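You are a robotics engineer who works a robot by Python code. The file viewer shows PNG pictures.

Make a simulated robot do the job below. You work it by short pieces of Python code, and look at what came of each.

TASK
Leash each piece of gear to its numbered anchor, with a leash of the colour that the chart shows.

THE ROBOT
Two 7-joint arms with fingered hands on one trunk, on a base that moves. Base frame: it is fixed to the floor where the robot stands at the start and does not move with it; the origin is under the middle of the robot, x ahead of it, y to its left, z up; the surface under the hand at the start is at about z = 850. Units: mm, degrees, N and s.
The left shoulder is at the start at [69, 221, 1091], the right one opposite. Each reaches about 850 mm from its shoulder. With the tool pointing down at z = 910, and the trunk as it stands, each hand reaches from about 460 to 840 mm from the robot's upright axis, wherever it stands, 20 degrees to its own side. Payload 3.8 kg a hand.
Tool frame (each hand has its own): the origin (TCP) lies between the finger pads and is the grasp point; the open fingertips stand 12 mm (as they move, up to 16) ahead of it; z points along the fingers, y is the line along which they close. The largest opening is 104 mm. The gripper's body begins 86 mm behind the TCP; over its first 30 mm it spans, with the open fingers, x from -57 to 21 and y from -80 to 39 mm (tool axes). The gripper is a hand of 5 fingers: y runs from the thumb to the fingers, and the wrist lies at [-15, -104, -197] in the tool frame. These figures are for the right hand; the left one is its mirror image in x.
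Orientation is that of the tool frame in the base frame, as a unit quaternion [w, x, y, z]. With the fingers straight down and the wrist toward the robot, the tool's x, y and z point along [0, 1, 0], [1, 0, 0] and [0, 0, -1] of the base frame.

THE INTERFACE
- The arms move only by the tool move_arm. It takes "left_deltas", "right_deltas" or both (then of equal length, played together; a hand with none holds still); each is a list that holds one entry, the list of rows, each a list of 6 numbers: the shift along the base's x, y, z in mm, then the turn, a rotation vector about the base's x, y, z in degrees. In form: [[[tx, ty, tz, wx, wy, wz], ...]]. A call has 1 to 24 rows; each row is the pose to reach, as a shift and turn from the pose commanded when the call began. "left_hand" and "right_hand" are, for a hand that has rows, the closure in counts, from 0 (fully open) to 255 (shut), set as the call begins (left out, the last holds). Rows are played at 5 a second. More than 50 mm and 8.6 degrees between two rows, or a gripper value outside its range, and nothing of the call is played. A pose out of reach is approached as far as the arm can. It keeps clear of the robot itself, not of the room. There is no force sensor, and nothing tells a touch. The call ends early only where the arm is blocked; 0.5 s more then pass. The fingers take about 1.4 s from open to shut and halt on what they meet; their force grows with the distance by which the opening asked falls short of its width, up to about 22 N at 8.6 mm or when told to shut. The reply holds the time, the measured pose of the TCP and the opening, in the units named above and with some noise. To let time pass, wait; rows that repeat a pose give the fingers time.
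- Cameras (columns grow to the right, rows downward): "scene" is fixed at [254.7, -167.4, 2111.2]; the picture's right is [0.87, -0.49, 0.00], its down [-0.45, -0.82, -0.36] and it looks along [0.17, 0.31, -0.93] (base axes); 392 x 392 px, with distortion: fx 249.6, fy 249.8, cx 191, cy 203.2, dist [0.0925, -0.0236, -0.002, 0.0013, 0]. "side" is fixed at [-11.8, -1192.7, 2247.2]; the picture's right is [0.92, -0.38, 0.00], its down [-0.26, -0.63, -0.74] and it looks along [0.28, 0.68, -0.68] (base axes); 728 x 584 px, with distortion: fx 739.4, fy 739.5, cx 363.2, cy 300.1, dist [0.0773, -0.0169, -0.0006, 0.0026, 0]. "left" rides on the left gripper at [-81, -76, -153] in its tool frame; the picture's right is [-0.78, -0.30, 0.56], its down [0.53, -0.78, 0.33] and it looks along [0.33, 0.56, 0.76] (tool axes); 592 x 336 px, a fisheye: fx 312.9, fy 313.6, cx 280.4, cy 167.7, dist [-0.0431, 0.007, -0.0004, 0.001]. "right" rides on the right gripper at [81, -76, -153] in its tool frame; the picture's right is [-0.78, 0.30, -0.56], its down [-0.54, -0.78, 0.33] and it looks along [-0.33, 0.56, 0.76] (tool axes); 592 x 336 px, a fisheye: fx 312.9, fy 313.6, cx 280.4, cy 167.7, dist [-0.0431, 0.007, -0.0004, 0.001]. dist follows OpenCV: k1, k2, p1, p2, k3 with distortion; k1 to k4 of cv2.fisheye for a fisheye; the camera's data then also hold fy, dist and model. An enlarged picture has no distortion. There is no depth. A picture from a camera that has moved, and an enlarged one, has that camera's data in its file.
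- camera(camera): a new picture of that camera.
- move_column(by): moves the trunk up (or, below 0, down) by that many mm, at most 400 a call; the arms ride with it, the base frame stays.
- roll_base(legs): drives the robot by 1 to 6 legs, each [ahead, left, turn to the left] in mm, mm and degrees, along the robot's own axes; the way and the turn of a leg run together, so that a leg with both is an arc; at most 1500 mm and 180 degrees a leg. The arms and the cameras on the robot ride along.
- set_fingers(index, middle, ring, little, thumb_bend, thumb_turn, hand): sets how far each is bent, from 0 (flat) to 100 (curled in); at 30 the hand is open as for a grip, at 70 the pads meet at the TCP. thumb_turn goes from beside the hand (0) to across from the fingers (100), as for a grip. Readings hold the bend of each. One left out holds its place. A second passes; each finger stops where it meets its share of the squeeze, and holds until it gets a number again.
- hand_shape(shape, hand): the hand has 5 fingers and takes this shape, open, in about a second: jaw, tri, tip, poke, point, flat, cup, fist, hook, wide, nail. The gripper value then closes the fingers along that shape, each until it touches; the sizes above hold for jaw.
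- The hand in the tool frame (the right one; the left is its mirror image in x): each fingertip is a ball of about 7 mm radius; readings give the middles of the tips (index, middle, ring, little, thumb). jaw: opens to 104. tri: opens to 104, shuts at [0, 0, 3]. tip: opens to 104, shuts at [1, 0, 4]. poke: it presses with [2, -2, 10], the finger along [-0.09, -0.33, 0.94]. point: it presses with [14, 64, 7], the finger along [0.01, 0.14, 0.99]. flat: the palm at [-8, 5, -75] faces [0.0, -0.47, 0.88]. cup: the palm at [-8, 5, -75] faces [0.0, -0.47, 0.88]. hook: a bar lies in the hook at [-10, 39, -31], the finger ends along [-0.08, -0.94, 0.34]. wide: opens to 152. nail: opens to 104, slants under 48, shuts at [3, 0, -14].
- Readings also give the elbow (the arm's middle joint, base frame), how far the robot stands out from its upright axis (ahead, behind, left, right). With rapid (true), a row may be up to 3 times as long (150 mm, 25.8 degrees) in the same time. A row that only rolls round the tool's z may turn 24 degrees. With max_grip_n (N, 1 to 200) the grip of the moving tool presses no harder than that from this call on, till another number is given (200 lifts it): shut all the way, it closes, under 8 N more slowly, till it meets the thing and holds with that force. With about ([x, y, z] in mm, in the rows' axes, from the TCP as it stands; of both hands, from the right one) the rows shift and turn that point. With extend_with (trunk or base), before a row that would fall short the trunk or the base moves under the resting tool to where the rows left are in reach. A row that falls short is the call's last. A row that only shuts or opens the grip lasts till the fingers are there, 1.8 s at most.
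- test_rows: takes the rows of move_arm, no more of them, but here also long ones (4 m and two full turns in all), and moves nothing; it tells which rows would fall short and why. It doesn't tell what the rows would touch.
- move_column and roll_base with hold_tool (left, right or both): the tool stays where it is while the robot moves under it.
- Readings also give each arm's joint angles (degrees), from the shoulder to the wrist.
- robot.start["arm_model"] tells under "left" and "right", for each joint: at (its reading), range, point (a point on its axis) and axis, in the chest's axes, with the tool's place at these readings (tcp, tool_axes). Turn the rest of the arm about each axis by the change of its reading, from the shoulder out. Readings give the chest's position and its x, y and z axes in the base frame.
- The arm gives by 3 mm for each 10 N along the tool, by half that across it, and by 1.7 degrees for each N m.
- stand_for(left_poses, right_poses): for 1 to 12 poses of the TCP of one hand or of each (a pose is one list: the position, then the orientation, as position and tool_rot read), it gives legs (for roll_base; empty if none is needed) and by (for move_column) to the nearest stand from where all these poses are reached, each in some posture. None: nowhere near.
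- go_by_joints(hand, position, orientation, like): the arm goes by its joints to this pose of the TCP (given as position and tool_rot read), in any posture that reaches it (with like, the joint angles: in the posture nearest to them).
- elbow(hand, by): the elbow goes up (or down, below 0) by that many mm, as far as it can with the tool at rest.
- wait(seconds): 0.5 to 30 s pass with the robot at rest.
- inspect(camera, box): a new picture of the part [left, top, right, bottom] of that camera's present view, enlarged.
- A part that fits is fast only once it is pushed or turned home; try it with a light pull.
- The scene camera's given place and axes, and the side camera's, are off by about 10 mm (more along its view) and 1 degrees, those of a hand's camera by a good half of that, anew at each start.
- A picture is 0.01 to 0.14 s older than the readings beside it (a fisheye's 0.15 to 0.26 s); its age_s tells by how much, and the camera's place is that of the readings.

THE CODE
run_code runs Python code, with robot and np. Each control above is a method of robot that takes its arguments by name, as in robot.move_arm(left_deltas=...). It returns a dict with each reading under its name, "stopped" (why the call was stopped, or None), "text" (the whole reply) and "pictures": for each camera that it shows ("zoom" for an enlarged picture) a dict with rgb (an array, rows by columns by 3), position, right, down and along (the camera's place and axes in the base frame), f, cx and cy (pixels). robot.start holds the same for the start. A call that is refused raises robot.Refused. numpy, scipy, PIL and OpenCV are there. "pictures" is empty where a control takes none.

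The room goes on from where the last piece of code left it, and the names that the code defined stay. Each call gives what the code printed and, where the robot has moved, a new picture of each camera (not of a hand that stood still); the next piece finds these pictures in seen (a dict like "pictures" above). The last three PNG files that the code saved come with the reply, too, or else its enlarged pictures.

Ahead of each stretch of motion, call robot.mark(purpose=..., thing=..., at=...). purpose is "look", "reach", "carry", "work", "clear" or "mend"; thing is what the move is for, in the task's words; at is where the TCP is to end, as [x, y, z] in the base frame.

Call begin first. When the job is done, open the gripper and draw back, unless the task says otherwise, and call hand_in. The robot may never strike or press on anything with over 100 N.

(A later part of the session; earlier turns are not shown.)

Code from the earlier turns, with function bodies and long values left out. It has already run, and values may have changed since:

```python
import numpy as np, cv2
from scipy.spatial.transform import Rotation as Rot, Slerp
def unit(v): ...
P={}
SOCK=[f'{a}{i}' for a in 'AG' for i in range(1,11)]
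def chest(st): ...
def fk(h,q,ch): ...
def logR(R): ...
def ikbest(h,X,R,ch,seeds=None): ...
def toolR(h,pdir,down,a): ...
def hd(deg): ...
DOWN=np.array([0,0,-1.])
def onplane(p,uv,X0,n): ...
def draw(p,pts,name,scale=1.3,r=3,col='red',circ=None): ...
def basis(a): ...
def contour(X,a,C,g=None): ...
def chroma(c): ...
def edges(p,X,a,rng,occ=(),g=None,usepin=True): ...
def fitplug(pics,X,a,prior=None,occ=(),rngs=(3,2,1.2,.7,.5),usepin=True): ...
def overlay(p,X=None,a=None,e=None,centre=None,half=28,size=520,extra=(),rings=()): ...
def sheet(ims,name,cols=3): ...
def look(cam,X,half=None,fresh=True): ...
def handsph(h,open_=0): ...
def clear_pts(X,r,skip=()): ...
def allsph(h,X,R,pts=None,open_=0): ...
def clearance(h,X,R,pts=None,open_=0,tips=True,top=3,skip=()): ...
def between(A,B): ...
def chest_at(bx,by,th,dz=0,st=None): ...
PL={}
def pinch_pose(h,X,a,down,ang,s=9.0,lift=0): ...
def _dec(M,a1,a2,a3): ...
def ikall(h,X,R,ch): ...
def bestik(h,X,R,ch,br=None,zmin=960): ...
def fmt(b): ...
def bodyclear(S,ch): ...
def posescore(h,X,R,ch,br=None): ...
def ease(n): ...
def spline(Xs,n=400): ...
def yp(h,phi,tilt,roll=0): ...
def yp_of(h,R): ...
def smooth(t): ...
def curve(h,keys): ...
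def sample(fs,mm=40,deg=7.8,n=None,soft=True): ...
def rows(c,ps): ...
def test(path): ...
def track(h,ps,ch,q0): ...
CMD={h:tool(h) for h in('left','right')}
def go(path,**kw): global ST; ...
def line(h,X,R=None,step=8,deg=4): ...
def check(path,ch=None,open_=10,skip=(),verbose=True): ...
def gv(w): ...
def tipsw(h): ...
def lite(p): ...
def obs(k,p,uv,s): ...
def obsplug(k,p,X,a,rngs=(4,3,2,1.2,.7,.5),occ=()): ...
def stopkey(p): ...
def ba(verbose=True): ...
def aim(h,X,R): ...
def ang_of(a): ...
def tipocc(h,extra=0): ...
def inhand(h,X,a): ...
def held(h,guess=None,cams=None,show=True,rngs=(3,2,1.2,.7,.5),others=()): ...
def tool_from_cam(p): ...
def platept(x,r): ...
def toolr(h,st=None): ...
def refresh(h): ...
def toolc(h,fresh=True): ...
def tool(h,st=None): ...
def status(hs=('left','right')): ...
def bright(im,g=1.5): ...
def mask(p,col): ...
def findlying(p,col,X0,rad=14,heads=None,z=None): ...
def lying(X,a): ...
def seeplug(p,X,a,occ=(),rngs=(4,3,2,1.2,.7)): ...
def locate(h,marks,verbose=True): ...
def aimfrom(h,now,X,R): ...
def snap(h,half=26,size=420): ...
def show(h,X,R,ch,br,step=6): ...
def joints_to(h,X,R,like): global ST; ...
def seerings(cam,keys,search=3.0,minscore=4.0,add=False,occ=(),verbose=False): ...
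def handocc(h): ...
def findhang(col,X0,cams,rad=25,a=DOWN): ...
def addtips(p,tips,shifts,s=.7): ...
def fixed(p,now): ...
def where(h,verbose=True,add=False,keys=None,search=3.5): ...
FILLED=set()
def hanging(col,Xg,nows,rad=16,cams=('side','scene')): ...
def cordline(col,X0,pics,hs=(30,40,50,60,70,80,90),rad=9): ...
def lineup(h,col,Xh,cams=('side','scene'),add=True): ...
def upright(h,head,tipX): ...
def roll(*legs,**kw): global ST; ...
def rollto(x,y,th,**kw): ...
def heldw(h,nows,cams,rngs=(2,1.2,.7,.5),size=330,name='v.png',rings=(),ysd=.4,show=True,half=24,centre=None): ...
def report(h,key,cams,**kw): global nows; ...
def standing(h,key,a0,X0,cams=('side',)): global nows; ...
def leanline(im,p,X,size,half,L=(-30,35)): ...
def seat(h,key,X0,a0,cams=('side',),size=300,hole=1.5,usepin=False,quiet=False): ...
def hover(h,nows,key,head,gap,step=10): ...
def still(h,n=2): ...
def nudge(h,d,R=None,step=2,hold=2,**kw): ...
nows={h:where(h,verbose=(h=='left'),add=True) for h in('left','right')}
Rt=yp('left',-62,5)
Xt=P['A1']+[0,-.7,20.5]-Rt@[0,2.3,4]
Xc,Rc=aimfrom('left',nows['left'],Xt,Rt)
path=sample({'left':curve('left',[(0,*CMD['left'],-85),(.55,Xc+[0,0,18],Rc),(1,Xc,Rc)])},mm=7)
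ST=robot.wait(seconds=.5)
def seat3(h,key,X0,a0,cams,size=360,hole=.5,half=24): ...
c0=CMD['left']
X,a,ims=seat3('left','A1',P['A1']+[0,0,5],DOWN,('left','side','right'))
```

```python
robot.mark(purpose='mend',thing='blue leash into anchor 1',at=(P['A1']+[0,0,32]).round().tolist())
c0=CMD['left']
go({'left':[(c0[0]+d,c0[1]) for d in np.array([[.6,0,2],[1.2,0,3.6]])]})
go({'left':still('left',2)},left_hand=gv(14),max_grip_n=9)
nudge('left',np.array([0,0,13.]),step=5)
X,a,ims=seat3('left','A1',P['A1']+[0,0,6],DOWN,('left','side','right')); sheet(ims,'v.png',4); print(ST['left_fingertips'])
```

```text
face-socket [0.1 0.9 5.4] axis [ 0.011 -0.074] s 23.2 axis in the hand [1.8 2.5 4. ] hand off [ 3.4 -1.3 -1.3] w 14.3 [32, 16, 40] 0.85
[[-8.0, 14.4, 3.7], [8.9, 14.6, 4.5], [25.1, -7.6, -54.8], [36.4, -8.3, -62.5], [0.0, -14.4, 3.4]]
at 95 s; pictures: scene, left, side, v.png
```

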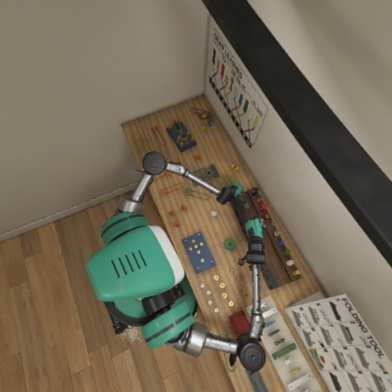

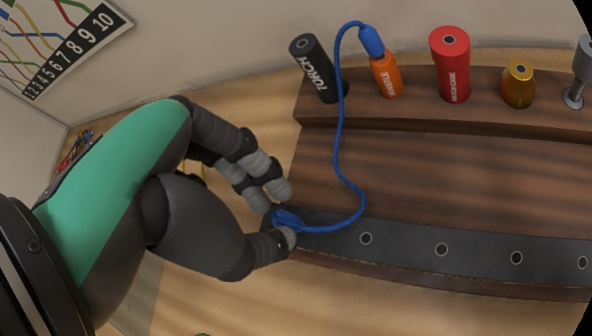

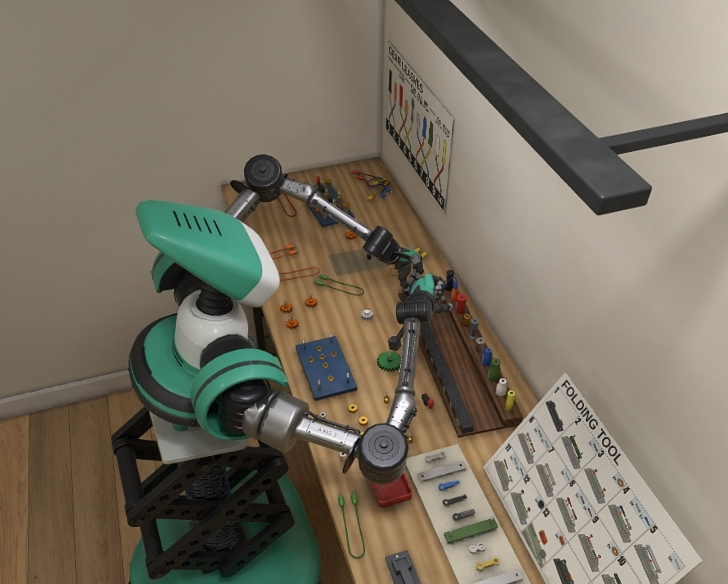

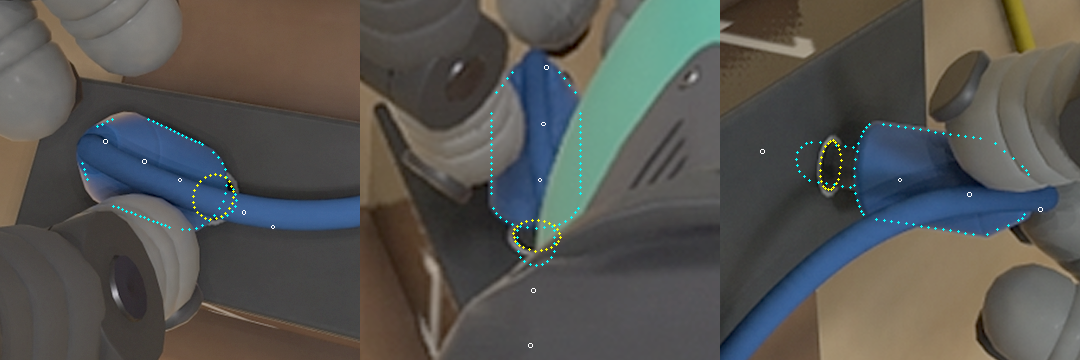

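```python
robot.mark(purpose='work',thing='blue leash into anchor 1',at=(P['A1']+[0,0,24]).round().tolist())
nudge('left',np.array([-.5,-.5,-1.]),hold=0)
go({'left':still('left',1)},left_hand=255,max_grip_n=14)
nudge('left',np.array([0,0,-4.]),step=2)
X,a,ims=seat3('left','A1',P['A1']+[0,0,5.5],DOWN,('left','side','right')); sheet(ims,'v.png',4); print(ST['left_fingertips'])
```

```text
face-socket [ 0.3 -0.   5. ] axis [-0.063 -0.007] s 22.3 axis in the hand [-1.7  4.9  4. ] hand off [ 2.  -1.3  2.2] w 0.0 [15, 12, 33] 1.0
[[-9.9, 3.9, 3.9], [7.9, 0.8, 3.1], [25.0, -6.3, -60.9], [36.3, -7.7, -67.0], [0.6, -5.0, 1.3]]
at 98 s; pictures: scene, left, side, v.png
```

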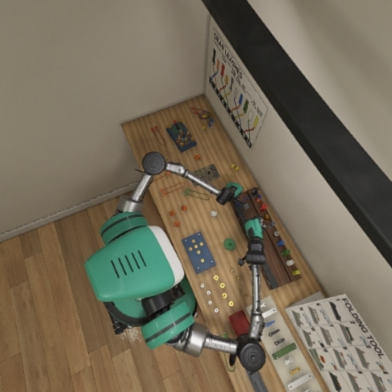

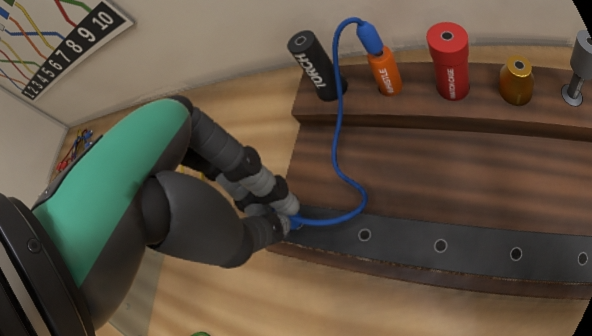

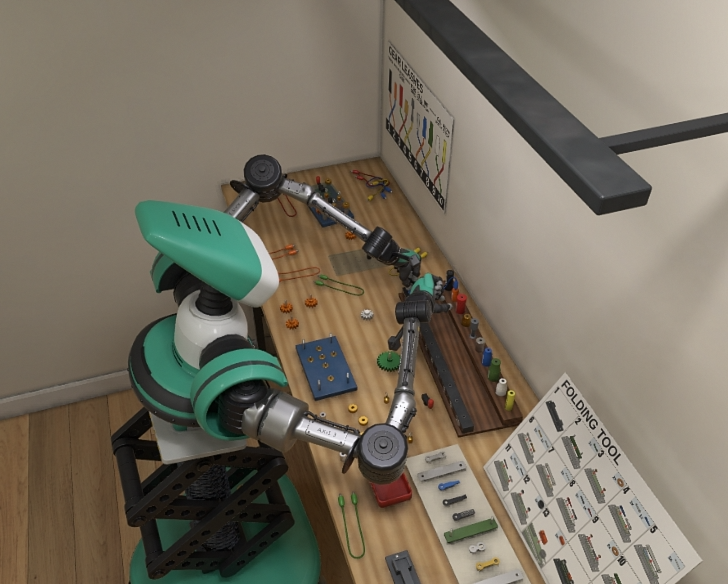

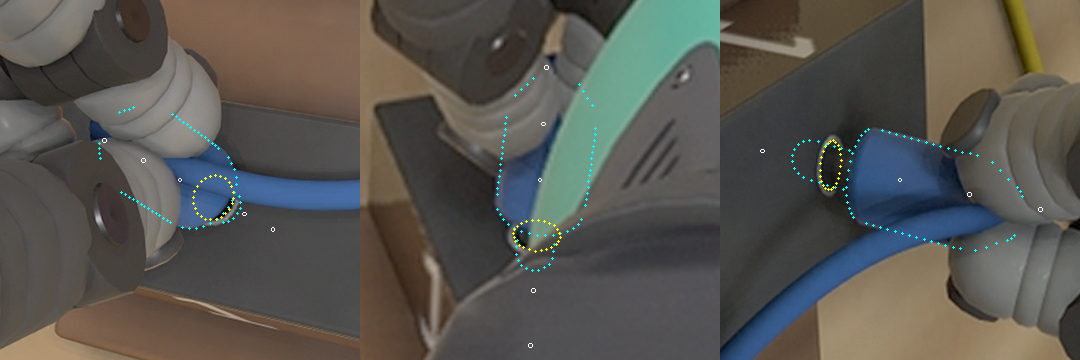

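```python
c0=CMD['left']
go({'left':[(c0[0]+d,c0[1]) for d in np.array([[-1,-.1,0],[-1.8,-.2,-1],[-1.8,0,-2.5],[-1.8,.2,-4],[-1.8,.2,-4],[-1.8,.2,-4]])]})
X,a,ims=seat3('left','A1',P['A1']+[0,0,3],DOWN,('left','side','right')); sheet(ims,'v.png',4); print(ST['left_fingertips'])
```

```text
face-socket [0.  0.  4.2] axis [-0.007  0.058] s 21.9 axis in the hand [-2.6  4.4  4. ] hand off [ 2.2 -1.9  4.9] w 0.0 [14, 11, 29] 0.98
[[-9.9, 3.9, 3.9], [7.9, 0.8, 3.1], [25.6, -7.5, -59.9], [37.2, -6.8, -65.8], [0.6, -5.0, 1.3]]
at 99 s; pictures: scene, side, v.png
```

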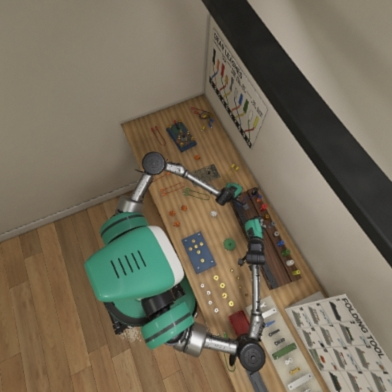

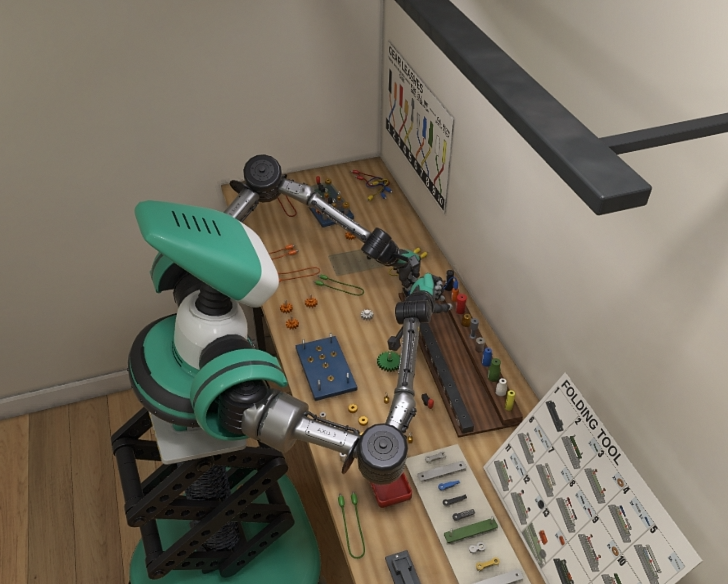

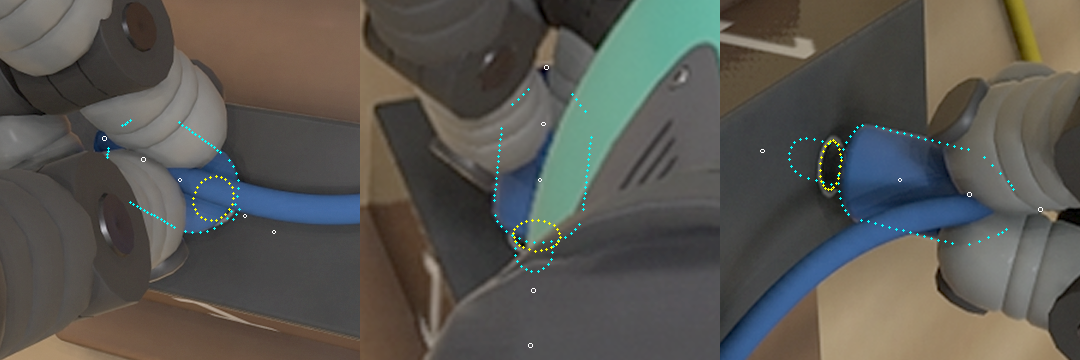

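```python
c0=CMD['left']
go({'left':[(c0[0]+d,c0[1]) for d in np.array([[0,.6,-1],[0,1.2,-2],[0,1.4,-3],[0,1.4,-3],[0,1.4,-3]])]})
X,a,ims=seat3('left','A1',P['A1']+[0,0,2.5],DOWN,('left','side','right')); sheet(ims,'v.png',4); print(ST['left_fingertips']); status(['left'])
```

```text
face-socket [-0.1  0.2  1. ] axis [-0.082 -0.034] s 22.3 axis in the hand [-1.7  6.2  4. ] hand off [ 2.7 -2.7  5. ] w 0.0 [2, 6, 31] 0.89
[[-9.9, 3.9, 3.9], [7.9, 0.8, 3.1], [25.6, -7.5, -59.9], [37.2, -6.8, -65.8], [0.6, -5.0, 1.3]]
left cmd [687.6 147.4 900.8] read off [ 2.8 -3.5  5.4] [-0.1  0.1 -0.2] cam off [ 0.6 -1.3  5.3] [ 0.   0.1 -0.2] w 0.0 q [-49, 146, 55, 99, 72, -66, 99] elbow [375, 362, 1197]
at 100 s; pictures: scene, left, side, v.png
```

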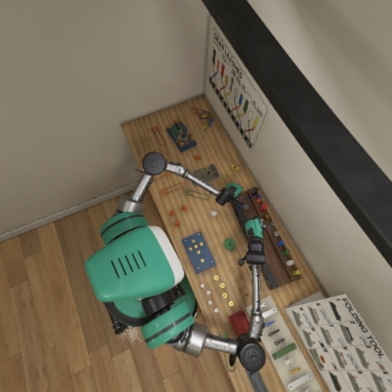

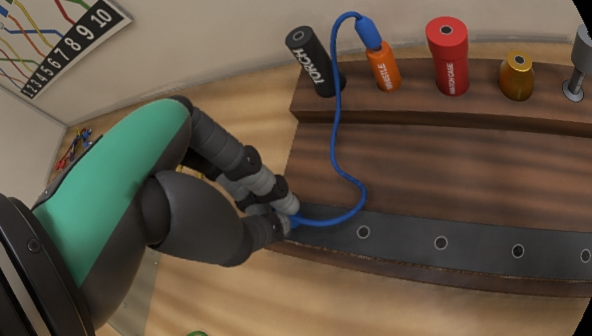

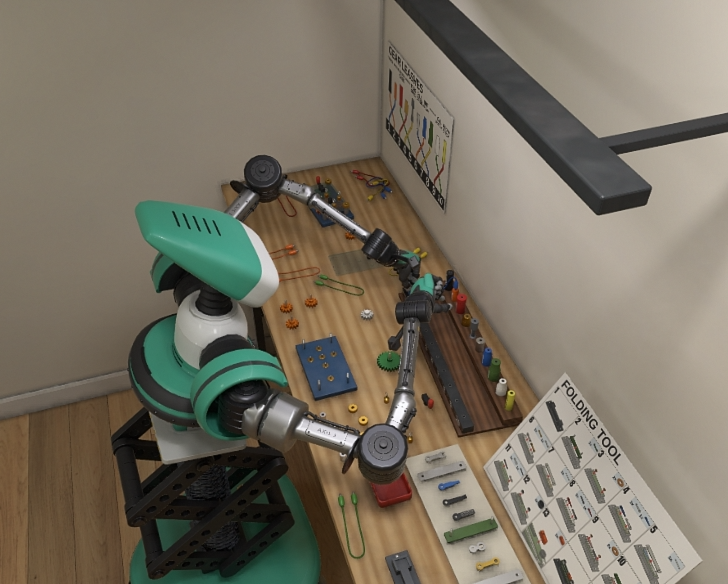

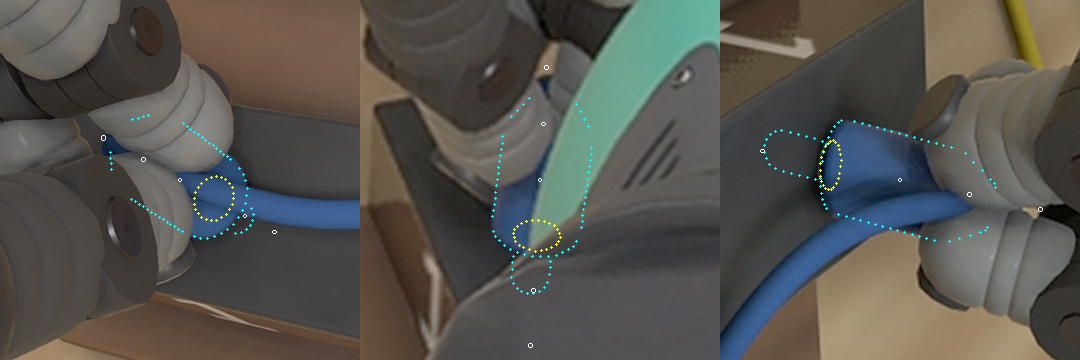

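```python
c0=CMD['left']
go({'left':[(c0[0]+d,c0[1]) for d in np.array([[-.3,0,-1.3],[-.5,0,-2.6],[-.5,0,-2.6],[-.5,0,-2.6]])]})
X,a,ims=seat3('left','A1',P['A1']+[0,0,.3],DOWN,('left','side','right'))
robot.mark(purpose='clear',thing='anchor 1',at=(P['A1']+[0,0,60]).round().tolist())
c0=CMD['left']
go({'left':[(c0[0]+d,c0[1]) for d in np.array([[.5,-.5,4],[1,-1,8]])]})
go({'left':[(c0[0]+d,c0[1]) for d in np.array([[1,-1,8],[1,-1,10],[0,2,20],[-3,8,34],[-6,16,48],[-6,16,48]])]},left_hand=gv(20))
X,a,im2=seat3('left','A1',P['A1']+[0,0,.3],DOWN,('left','side','right')); sheet(ims+im2,'v.png',3)
```

```text
face-socket [-0.5 -0.   0.5] axis [-0.093 -0.054] s 22.0 axis in the hand [-1.9  6.1  4. ] hand off [ 3.  -2.3  6.8] w 0.0 [5, 5, 28] 0.86
face-socket [0.2 0.3 0.5] axis [-0.031 -0.062] s 64.4 axis in the hand [-18.9   5.6   4. ] hand off [ 2.2  0.  -0.2] w 22.0 [47, 27, 49] 0.63
at 104 s; pictures: scene, left, side, v.png
```

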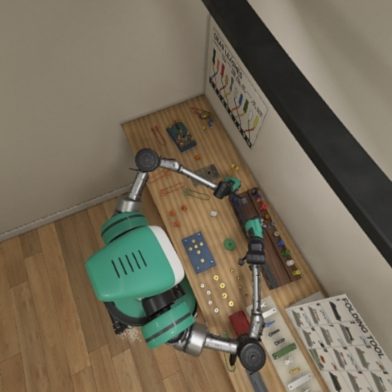

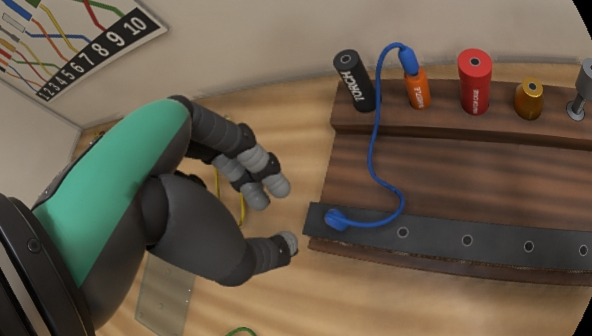

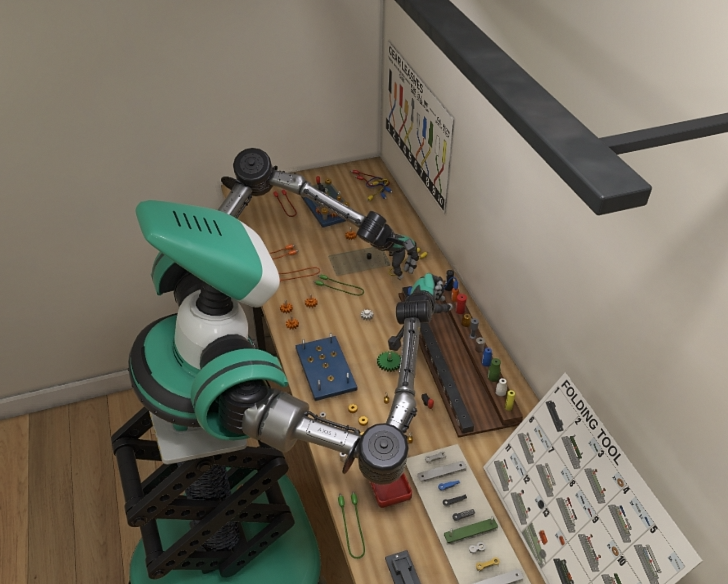

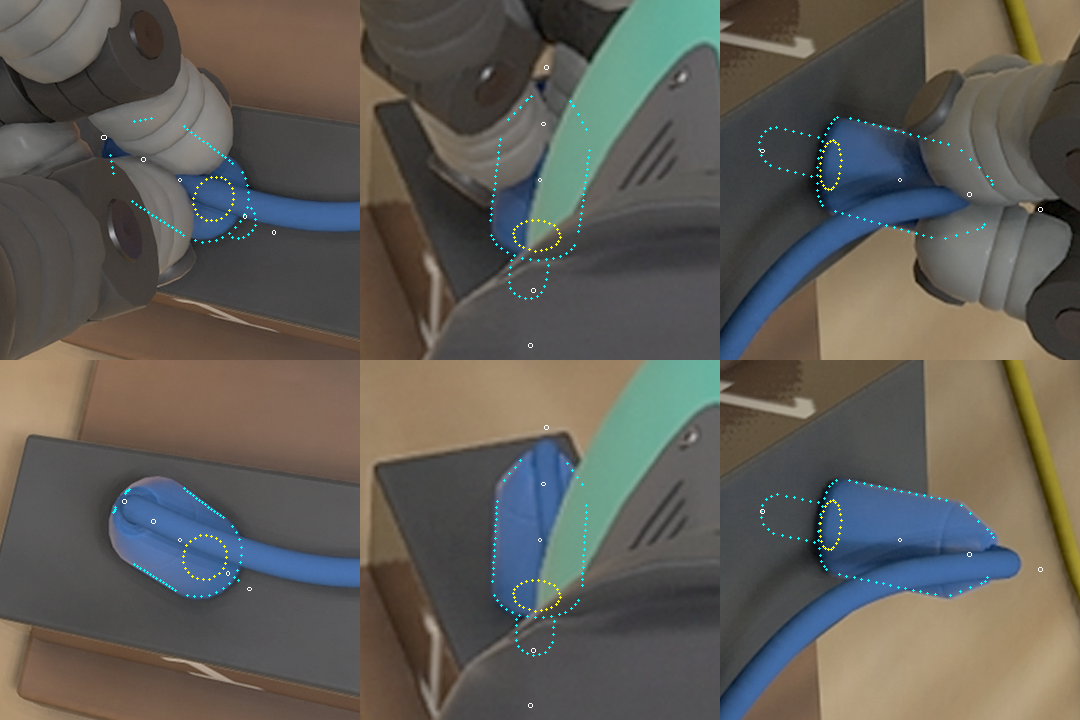

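```python
FILLED.add('A1')
nows={h:where(h,verbose=False,add=True) for h in('left','right')}
def standfit(key,nows,cams,gap,col=None,hole=1.0):
    X0=P[key]+[0,0,gap]; pics=[p for p in (look(c,X0+[0,0,8]) for c in cams) if p is not None]; pics=[fixed(p,nows[p['cam']]) if p['cam'] in nows else p for p in pics]
    occ=[]
    for k in nows:
        n,c,r=handsph(k,max(0,ST[k+'_grip_width']-14)); occ+=[(nows[k][0]+nows[k][1]@cc,rr) for nm,cc,rr in zip(n,c,r) if nm not in('cam','bracket')]
    def prior(x,aa):
        c=x+aa*(P[key][2]-1-x[2])/aa[2]; return list((c-P[key])[:2]/hole)
    X,a,info=fitplug(pics,X0,DOWN,occ=occ,prior=prior,rngs=(4,3,2,1.2,.7),usepin=False)
    print(key,'face-socket',(X-P[key]).round(1),'axis',a[:2].round(3),'top',(X-21*a-P[key]).round(1),info['n'],round(info['rms'],2))
    return X,a,[bright(overlay(p,X,a,half=24,size=330,rings=[P[key]],centre=P[key]+[0,0,10])) for p in pics]
Xw,aw,ims=standfit('G2',nows,('left','right','scene'),5.7); sheet(ims,'v.png',4)
Rt=toolR('right',DOWN,hd(-4),52); top=Xw-22.5*aw; Xt=top-Rt@[0,1.0,3.3]
Xc,Rc=aimfrom('right',nows['right'],Xt,Rt)
fr=curve('right',[(0,*CMD['right'],185),(.35,CMD['right'][0]+[5,10,-2],CMD['right'][1]),(.8,Xc+[-30,-8,26],Rc),(1,Xc+[-14,1,10],Rc)])
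fl=curve('left',[(0,*CMD['left'],-62),(.3,[660,250,1000],(-80,3)),(1,[540,420,1000],(-130,-15))])
path=sample({'left':fl,'right':fr},mm=34); check(path,open_=10)
```

```text
G2 face-socket [0.4 0.1 5.7] axis [-0.017 -0.08 ] top [ 0.8  1.8 26.7] [51, 55, 51] 0.56
left 12 rows; cost 10518 margin 11 at 0 end q [56, 108, -34, 113, 112, -56, -34] clear ((73.1, 'table', 'elbow'), 0) body 249
right 12 rows; cost 63 margin 35 at 0 end q [93, 15, -77, 76, 54, -41, -36] clear ((31.2, 'G3', 'thumbIP'), 11) body 217
between arms ((68.6, 'cam', 'litMCP'), 0)
robot: every row is in reach
at 104 s; pictures: scene, side, v.png
```

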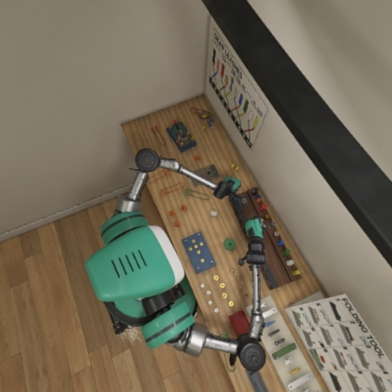

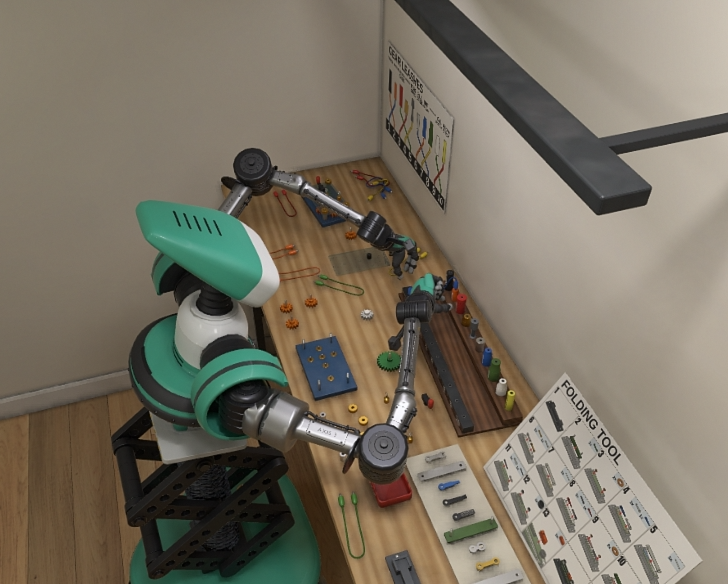

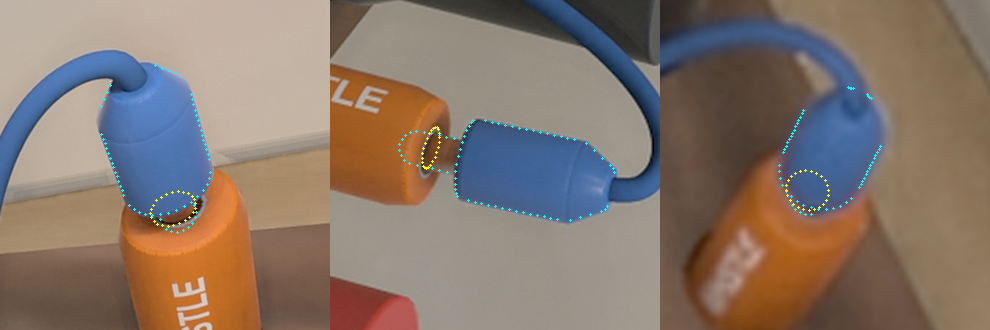

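```python
robot.mark(purpose='reach',thing='blue leash at the whistle',at=Xt.round().tolist())
go(path,right_hand=gv(20),max_grip_n=10)
now=where('right',add=True); Xc,Rc=aimfrom('right',now,Xt,Rt)
nudge('right',Xc-CMD['right'][0],Rc,step=5)
X,a,ims=seat('right','G2',Xw,aw,size=420); sheet(ims,'v.png'); status()
```

```text
right located: off command [ 2.2 -3.3  0.6] [-0.07  0.25 -0.05] | camera place moved by [-0.37 -0.2   0.37 -0.07 -0.02  0.01] | marks 4 [0.03 0.03 0.03 0.02]
face-socket [-1.3 -0.4  6.5] axis [ 0.054 -0.056] s 20.7 axis-pinch [-3.7  0.6 -0.2] hand off [ 2.6 -3.2 -0.1] w 18.6 [55, 4] 0.49
left cmd [ 540.  420. 1000.] read off [ 2.4 -2.8 -1.9] [0.2 0.4 0.2] cam off [ 1.5 -0.  -2.1] [0.3 0.2 0.2] w 22.0 q [-25, 80, 59, 113, 94, -74, -28] elbow [143, 512, 1066]
right cmd [792.   84.5 944.4] read off [ 1.5 -3.8 -0.6] [-0.4  0.  -0.4] cam off [ 2.6 -3.1  0.4] [-0.3  0.1 -0.3] w 18.6 q [90, 14, -75, 71, 54, -40, -41] elbow [429, -261, 1039]
at 108 s; pictures: scene, right, left, side, v.png
```

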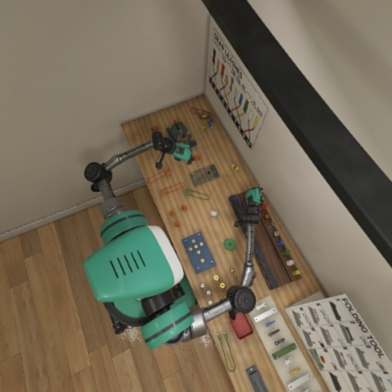

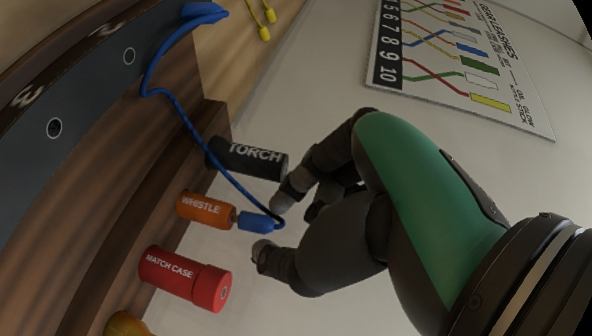

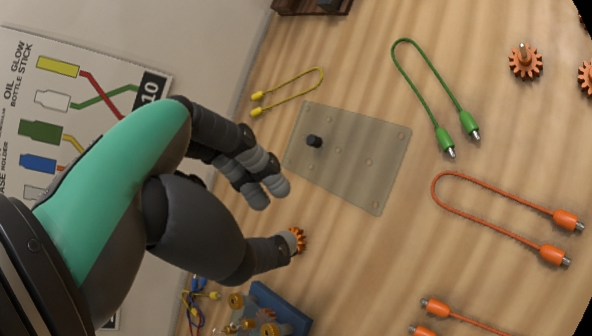

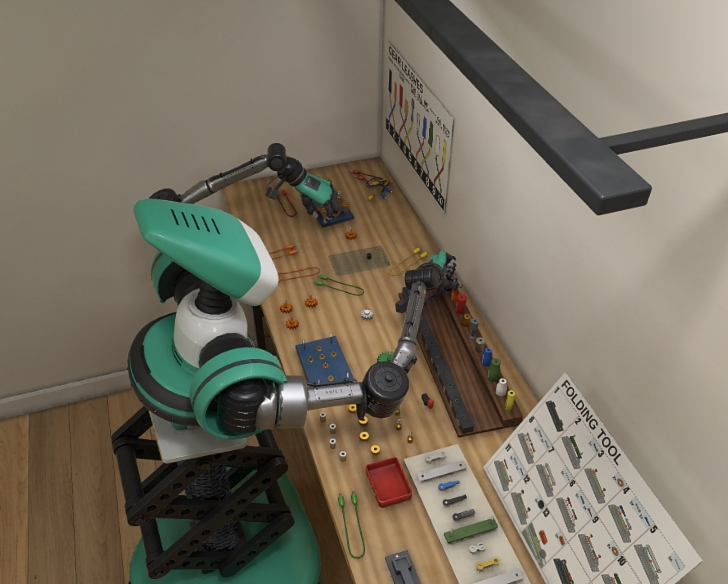

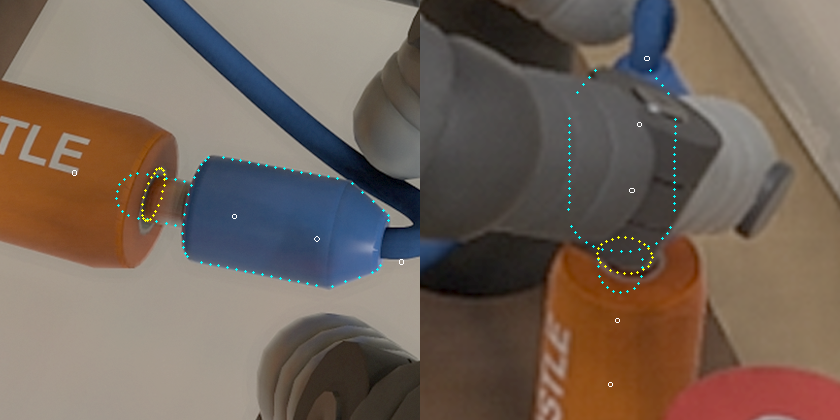

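```python
robot.mark(purpose='work',thing='blue leash into the whistle',at=(P['G2']+[0,0,22]).round().tolist())
go({'right':still('right',1)},right_hand=255,max_grip_n=10)
c0=CMD['right']
go({'right':[(c0[0]+d,c0[1]) for d in np.array([[-.4,-1.2,-1],[0,-2.2,-3.5],[.4,-3.0,-6],[.4,-3.0,-6],[.4,-3.0,-6]])]})
X,a,ims=seat('right','G2',Xw+[0,0,-.5],unit(aw+[0,.03,0]),size=420,hole=.7); sheet(ims,'v.png'); print(ST['right_fingertips'][::4])
```

```text
face-socket [ 0.8 -2.3  5.4] axis [ 0.034 -0.005] s 22.4 axis-pinch [-1.   0.1 -0. ] hand off [ 0.9 -2.2  6.2] w 0.2 [48, 9] 0.74
[[1.4, 7.1, 5.0], [-2.8, -9.5, 3.6]]
at 111 s; pictures: scene, right, side, v.png
```

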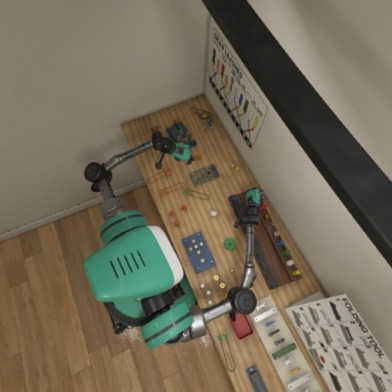

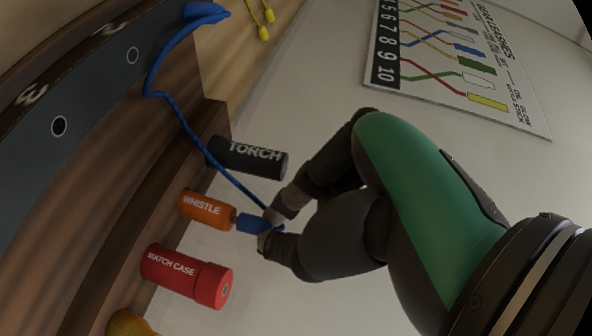

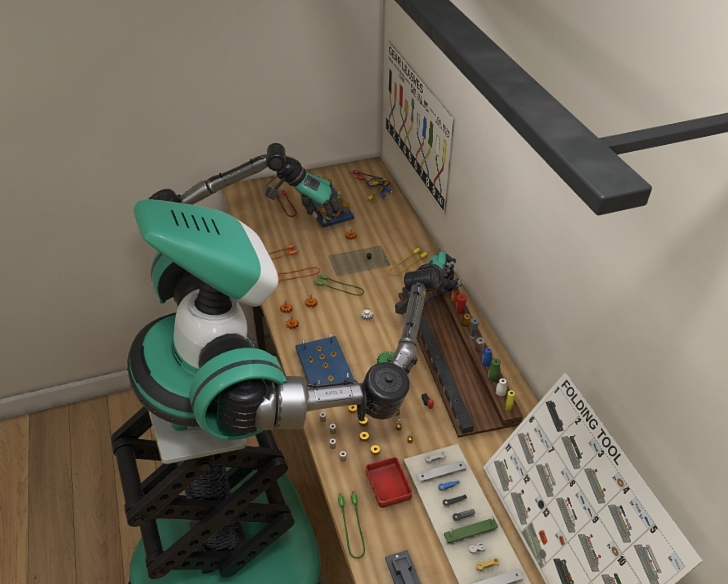

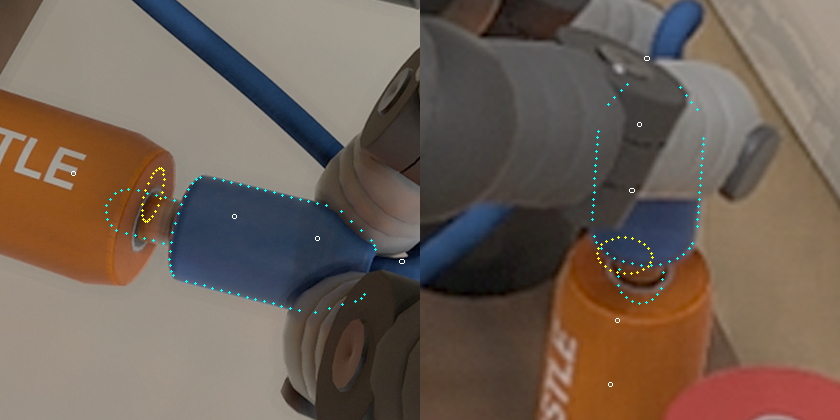

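```python
c0=CMD['right']
go({'right':[(c0[0]+d,c0[1]) for d in np.array([[.4,-.8,-.8],[.8,-1.5,-1.8],[1.,-1.9,-3],[1.,-1.9,-3],[1.,-1.9,-3]])]})
X,a,ims=seat('right','G2',X+[0,-.5,-1],a,size=420,hole=2); sheet(ims,'v.png'); print(ST['right_fingertips'][::4]); status(['right'])
```

```text
face-socket [ 2.  -2.3  4.7] axis [-0.015  0.033] s 21.6 axis-pinch [-0.1  0.4  0. ] hand off [ 1.6 -1.3  8.7] w 0.2 [48, 6] 0.66
[[1.4, 7.1, 5.0], [-1.0, -9.9, 4.3]]
right cmd [793.4  79.6 935.4] read off [ 0.6 -2.   8.9] [ 0.2 -0.4 -0.1] cam off [ 2.7 -1.6  9.3] [ 0.3 -0.3 -0. ] w 0.2 q [91, 15, -76, 72, 55, -39, -40] elbow [432, -268, 1043]
at 112 s; pictures: scene, side, v.png
```

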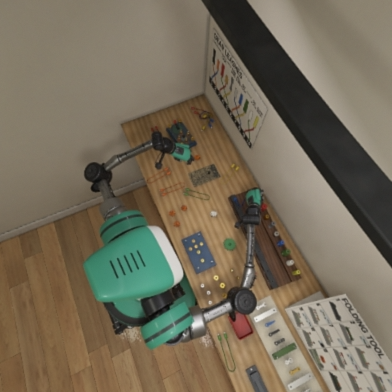

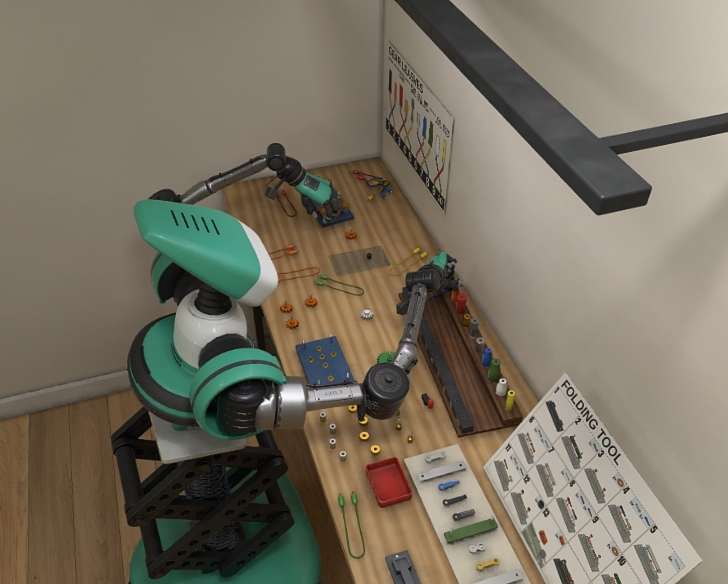

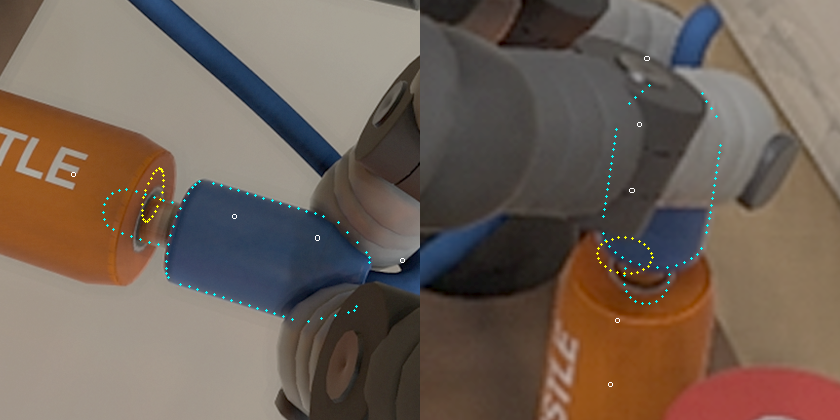

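```python
c0=CMD['right']
go({'right':[(c0[0]+d,c0[1]) for d in np.array([[0,0,-1],[0,0,-2],[0,0,-3],[0,0,-3],[0,0,-3]])]})
X,a,ims=seat('right','G2',X+[0,0,-1.5],a,size=420,hole=2); sheet(ims,'v.png'); print(ST['right_fingertips'][::4])
```

```text
face-socket [ 2.4 -2.4  0.6] axis [-0.042  0.026] s 22.0 axis-pinch [ 0.9  0.7 -0. ] hand off [ 1.6 -1.6  8. ] w 0.2 [47, 3] 0.58
[[1.4, 7.1, 5.0], [-1.0, -9.9, 4.3]]
at 113 s; pictures: scene, right, side, v.png
```

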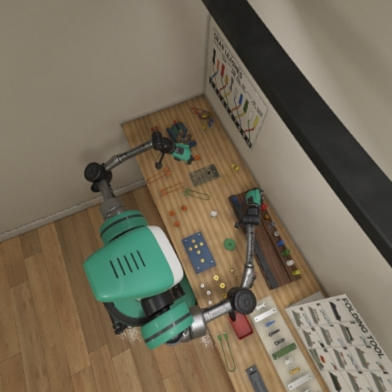

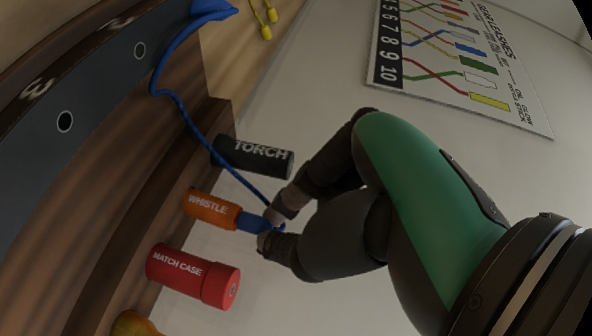

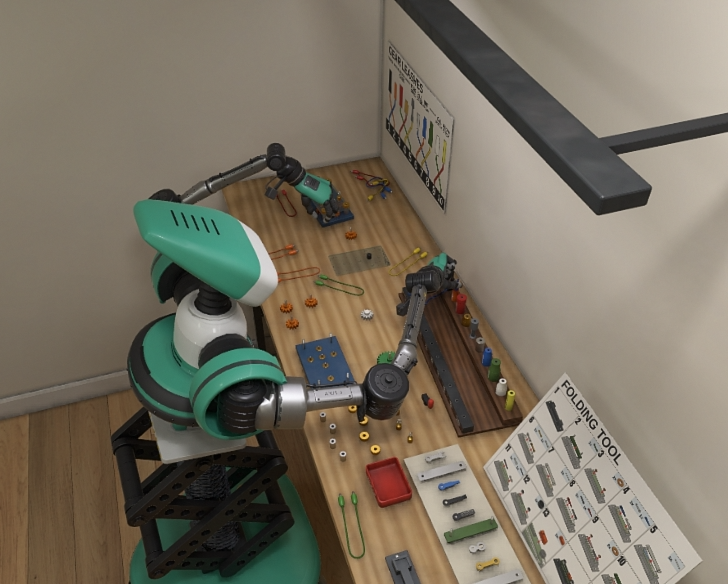

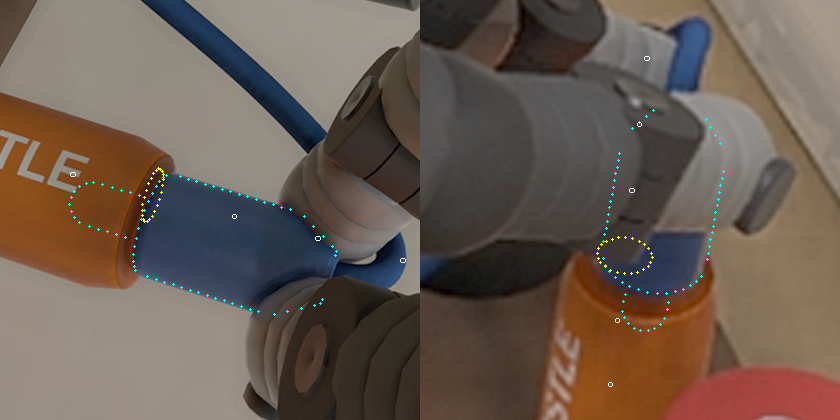

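```python
c0=CMD['right']
go({'right':[(c0[0]+d,c0[1]) for d in np.array([[0,0,-1],[0,0,-2],[0,0,-2],[-1.5,2,2],[-3.2,4.2,6.5],[-3.8,5,9]])]})
robot.mark(purpose='clear',thing='whistle',at=[700,0,1000])
c0=CMD['right']
go({'right':[(c0[0]+d,c0[1]) for d in np.array([[0,0,0],[0,0,1],[-3,0,5],[-12,-1,14],[-28,-4,27],[-28,-4,27]])]},right_hand=gv(22))
nows={'right':where('right',add=True)}
X,a,ims=standfit('G2',nows,('right','side'),0.3); sheet(ims,'v.png',4)
```

```text
right located: off command [ 1.2 -3.7  1.7] [-0.12  0.2  -0.26] | camera place moved by [ 0.22  0.01  0.73 -0.   -0.07 -0.04] | marks 5 [0.05 0.06 0.05 0.06 0.01]
G2 face-socket [ 0.4 -0.5  0.5] axis [-0.012 -0.021] top [ 0.7 -0.  21.5] [55, 51] 0.42
at 117 s; pictures: scene, right, side, v.png
```

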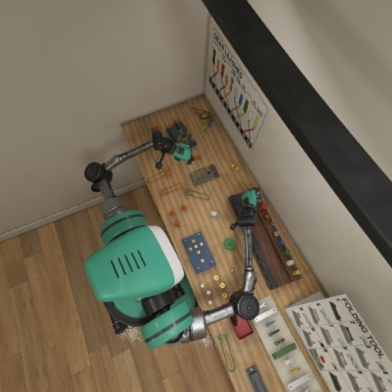

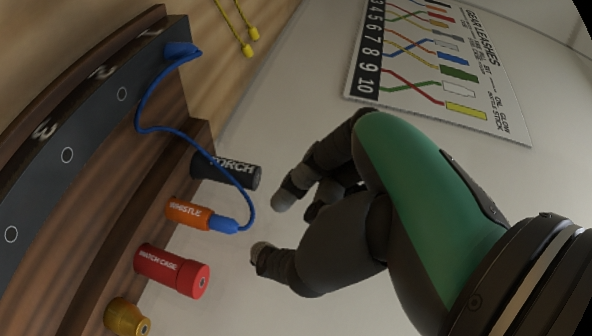

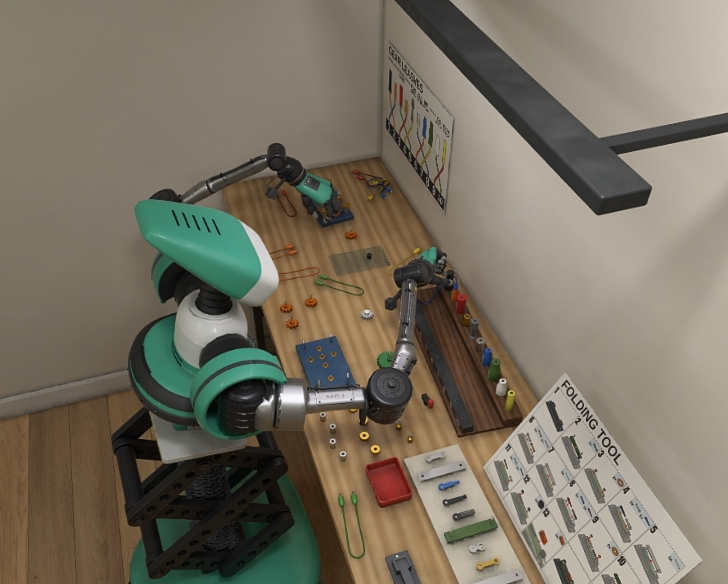

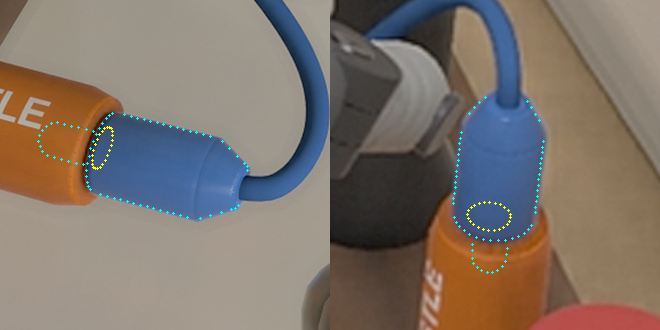

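```python
ba(False); TZ=np.mean([P[k][2] for k in P if k.startswith('pl')])-6; print(TZ)
lib19=r'''
def refit(keys,cams=('side','scene'),rngs=(3,2,1.2,.7)):
    for k in keys:
        X,a=PL[k]; X=np.r_[X[:2],TZ+6]; pics=[p for p in(look(c,X) for c in cams) if p is not None]
        X,a,info=fitplug(pics,X,a,prior=lying,rngs=rngs,occ=armocc()); PL[k]=(X,unit(a*[1,1,0])); print(k,X.round(1),ang_of(a),info['n'],round(info['rms'],2))
def armocc():
    o=[]
    for h in('left','right'):
        n,c,r=allsph(h,*toolr(h),fk(h,ST[h+'_joint angles'],chest(ST))[2],max(0,ST[h+'_grip_width']-12)); o+=list(zip(c,r))
    return o
def pickpose(h,k,ang,s=10.5):
    X,R=pinch_pose(h,*PL[k],DOWN,ang,s=s+.4); X[2]=TZ+8.7-(R@[0,0,3.4])[2]; return X-R[:,1]*.5,R
def shape(h,s):
    global ST
    ST=robot.hand_shape(shape=s,hand=h)
def shaped(ps,period=1.05):
    """smooth a row path so that a hanging plug is left with little swing"""
    X=np.array([p[0] for p in ps]); n=len(X); d=period/2/.2; m=n+int(np.ceil(2*d)); t=np.arange(m)
    f=lambda u:np.stack([np.interp(u,np.arange(n),X[:,i]) for i in range(3)],-1)
    Y=.25*f(t)+.5*f(t-d)+.25*f(t-2*d); S=Slerp(np.arange(n),Rot.from_matrix([p[1] for p in ps]))
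    return [(y,r) for y,r in zip(Y,S(np.clip(t-d,0,n-1)).as_matrix())][1:]
def pad(path,n=0):
    m=max(len(p) for p in path.values())+n; return {h:p+[p[-1]]*(m-len(p)) for h,p in path.items()}
'''
open('lib19.py','w').write(lib19); exec(lib19)
refit(['O1a','O1b','O2a','O2b'])
Xp,Rp=pickpose('left','O1a',-45); print(clearance('left',Xp,Rp,open_=4,tips=False))
off=np.array([1.5,-.8,-1.])
fl=curve('left',[(0,*CMD['left'],-130),(.7,Xp+[8,-8,70]-off,Rp),(1,Xp+[0,0,28]-off,Rp)])
c0=CMD['right']; fr=curve('right',[(0,*c0,176),(.4,c0[0]+[-70,-25,25],c0[1]),(1,[585,-5,985],(188,-54))])
path=pad(sample({'left':fl,'right':fr},mm=34),1); check(path,open_=20)
robot.mark(purpose='reach',thing='orange leash',at=Xp.round().tolist())
shape('left','tip'); go(path,left_hand=gv(16.5),right_hand=gv(26),max_grip_n=6)
def pickmarks(h,keys,name='v.png'):
    ms=[];ims=[]
    for k in keys:
        p=look(h,PL[k][0]-6*PL[k][1])
        if p is None: continue
        m,info=seeplug(p,*PL[k],occ=handocc(h),rngs=(6,4,3,2,1.2,.7))
        if info['n'][0]>=25 and info['rms']<.8: ms.append(m)
        ims.append((p,k))
    now=locate(h,ms); tw=now[0]+np.array(ST[h+'_fingertips'])[[0,4]]@now[1].T
    sheet([bright(overlay(fixed(p,now),*PL[k],half=30,size=300,extra=[(t,7) for t in tw])) for p,k in ims],name,4); return now
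now=pickmarks('left',['O1a','O1b','O2a','O2b']); status()
```

```text
rms 0.3 worst [('A6', 'right', [-1.3, 0.4]), ('G4', 'right', [0.7, -1.1]), ('A5', 'right', [-1.2, 0.2])] lying z 854.9 A1 [694.62 144.84 879.21] A10 [ 626.4  -282.06  879.23] stops [1.45 0.59 0.86 0.11 0.09 0.11]
848.8968430490661
O1a [474.4 498.6 854.7] 2.9 [69, 75] 0.36
O1b [474.9 470.8 854.7] 3.2 [70, 75] 0.38
O2a [376.8 396.  854.8] 176.0 [2, 68] 0.41
O2b [374.3 368.1 854.8] 175.6 [1, 69] 0.38
[(12.7, 'table', 'thumbIP'), (115.6, 'glass', 'ringPIP'), (132.1, 'mech', 'litDIP')]
left 12 rows; cost 86 margin 28 at 3 end q [-31, 49, 62, 106, 113, -80, -120] clear ((41.7, 'table', 'thumbIP'), 10) body 240
right 12 rows; cost 84 margin 15 at 10 end q [83, 51, -67, 129, 57, -48, -34] clear ((53.9, 'G3', 'thumbIP'), 0) body 171
between arms ((287.2, 'indexPIP', 'indexMCP'), 0)
robot: every row is in reach
left located: off command [ 1.2  0.6 -2.6] [ 0.23 -0.07  0.29] | camera place moved by [ 1.13 -0.06 -1.29  0.04  0.09  0.02] | marks 3 [0.17 0.08 0.17]
left cmd [459.6 499.2 889. ] read off [ 1.1 -2.  -0.9] [0.2 0.1 0.2] cam off [ 0.1  0.7 -1.3] [ 0.2 -0.2  0.3] w 18.1 q [-24, 46, 60, 107, 109, -84, -118] elbow [49, 454, 936]
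right cmd [585.  -5. 985.] read off [ 3.1 -2.   1.2] [-0.2  0.1 -0.4] cam off [ 4.  -3.   1.2] [-0.   0.3 -0.4] w 25.4 q [87, 52, -70, 129, 57, -47, -32] elbow [342, -435, 1048]
at 121 s; pictures: scene, right, left, side, v.png
```

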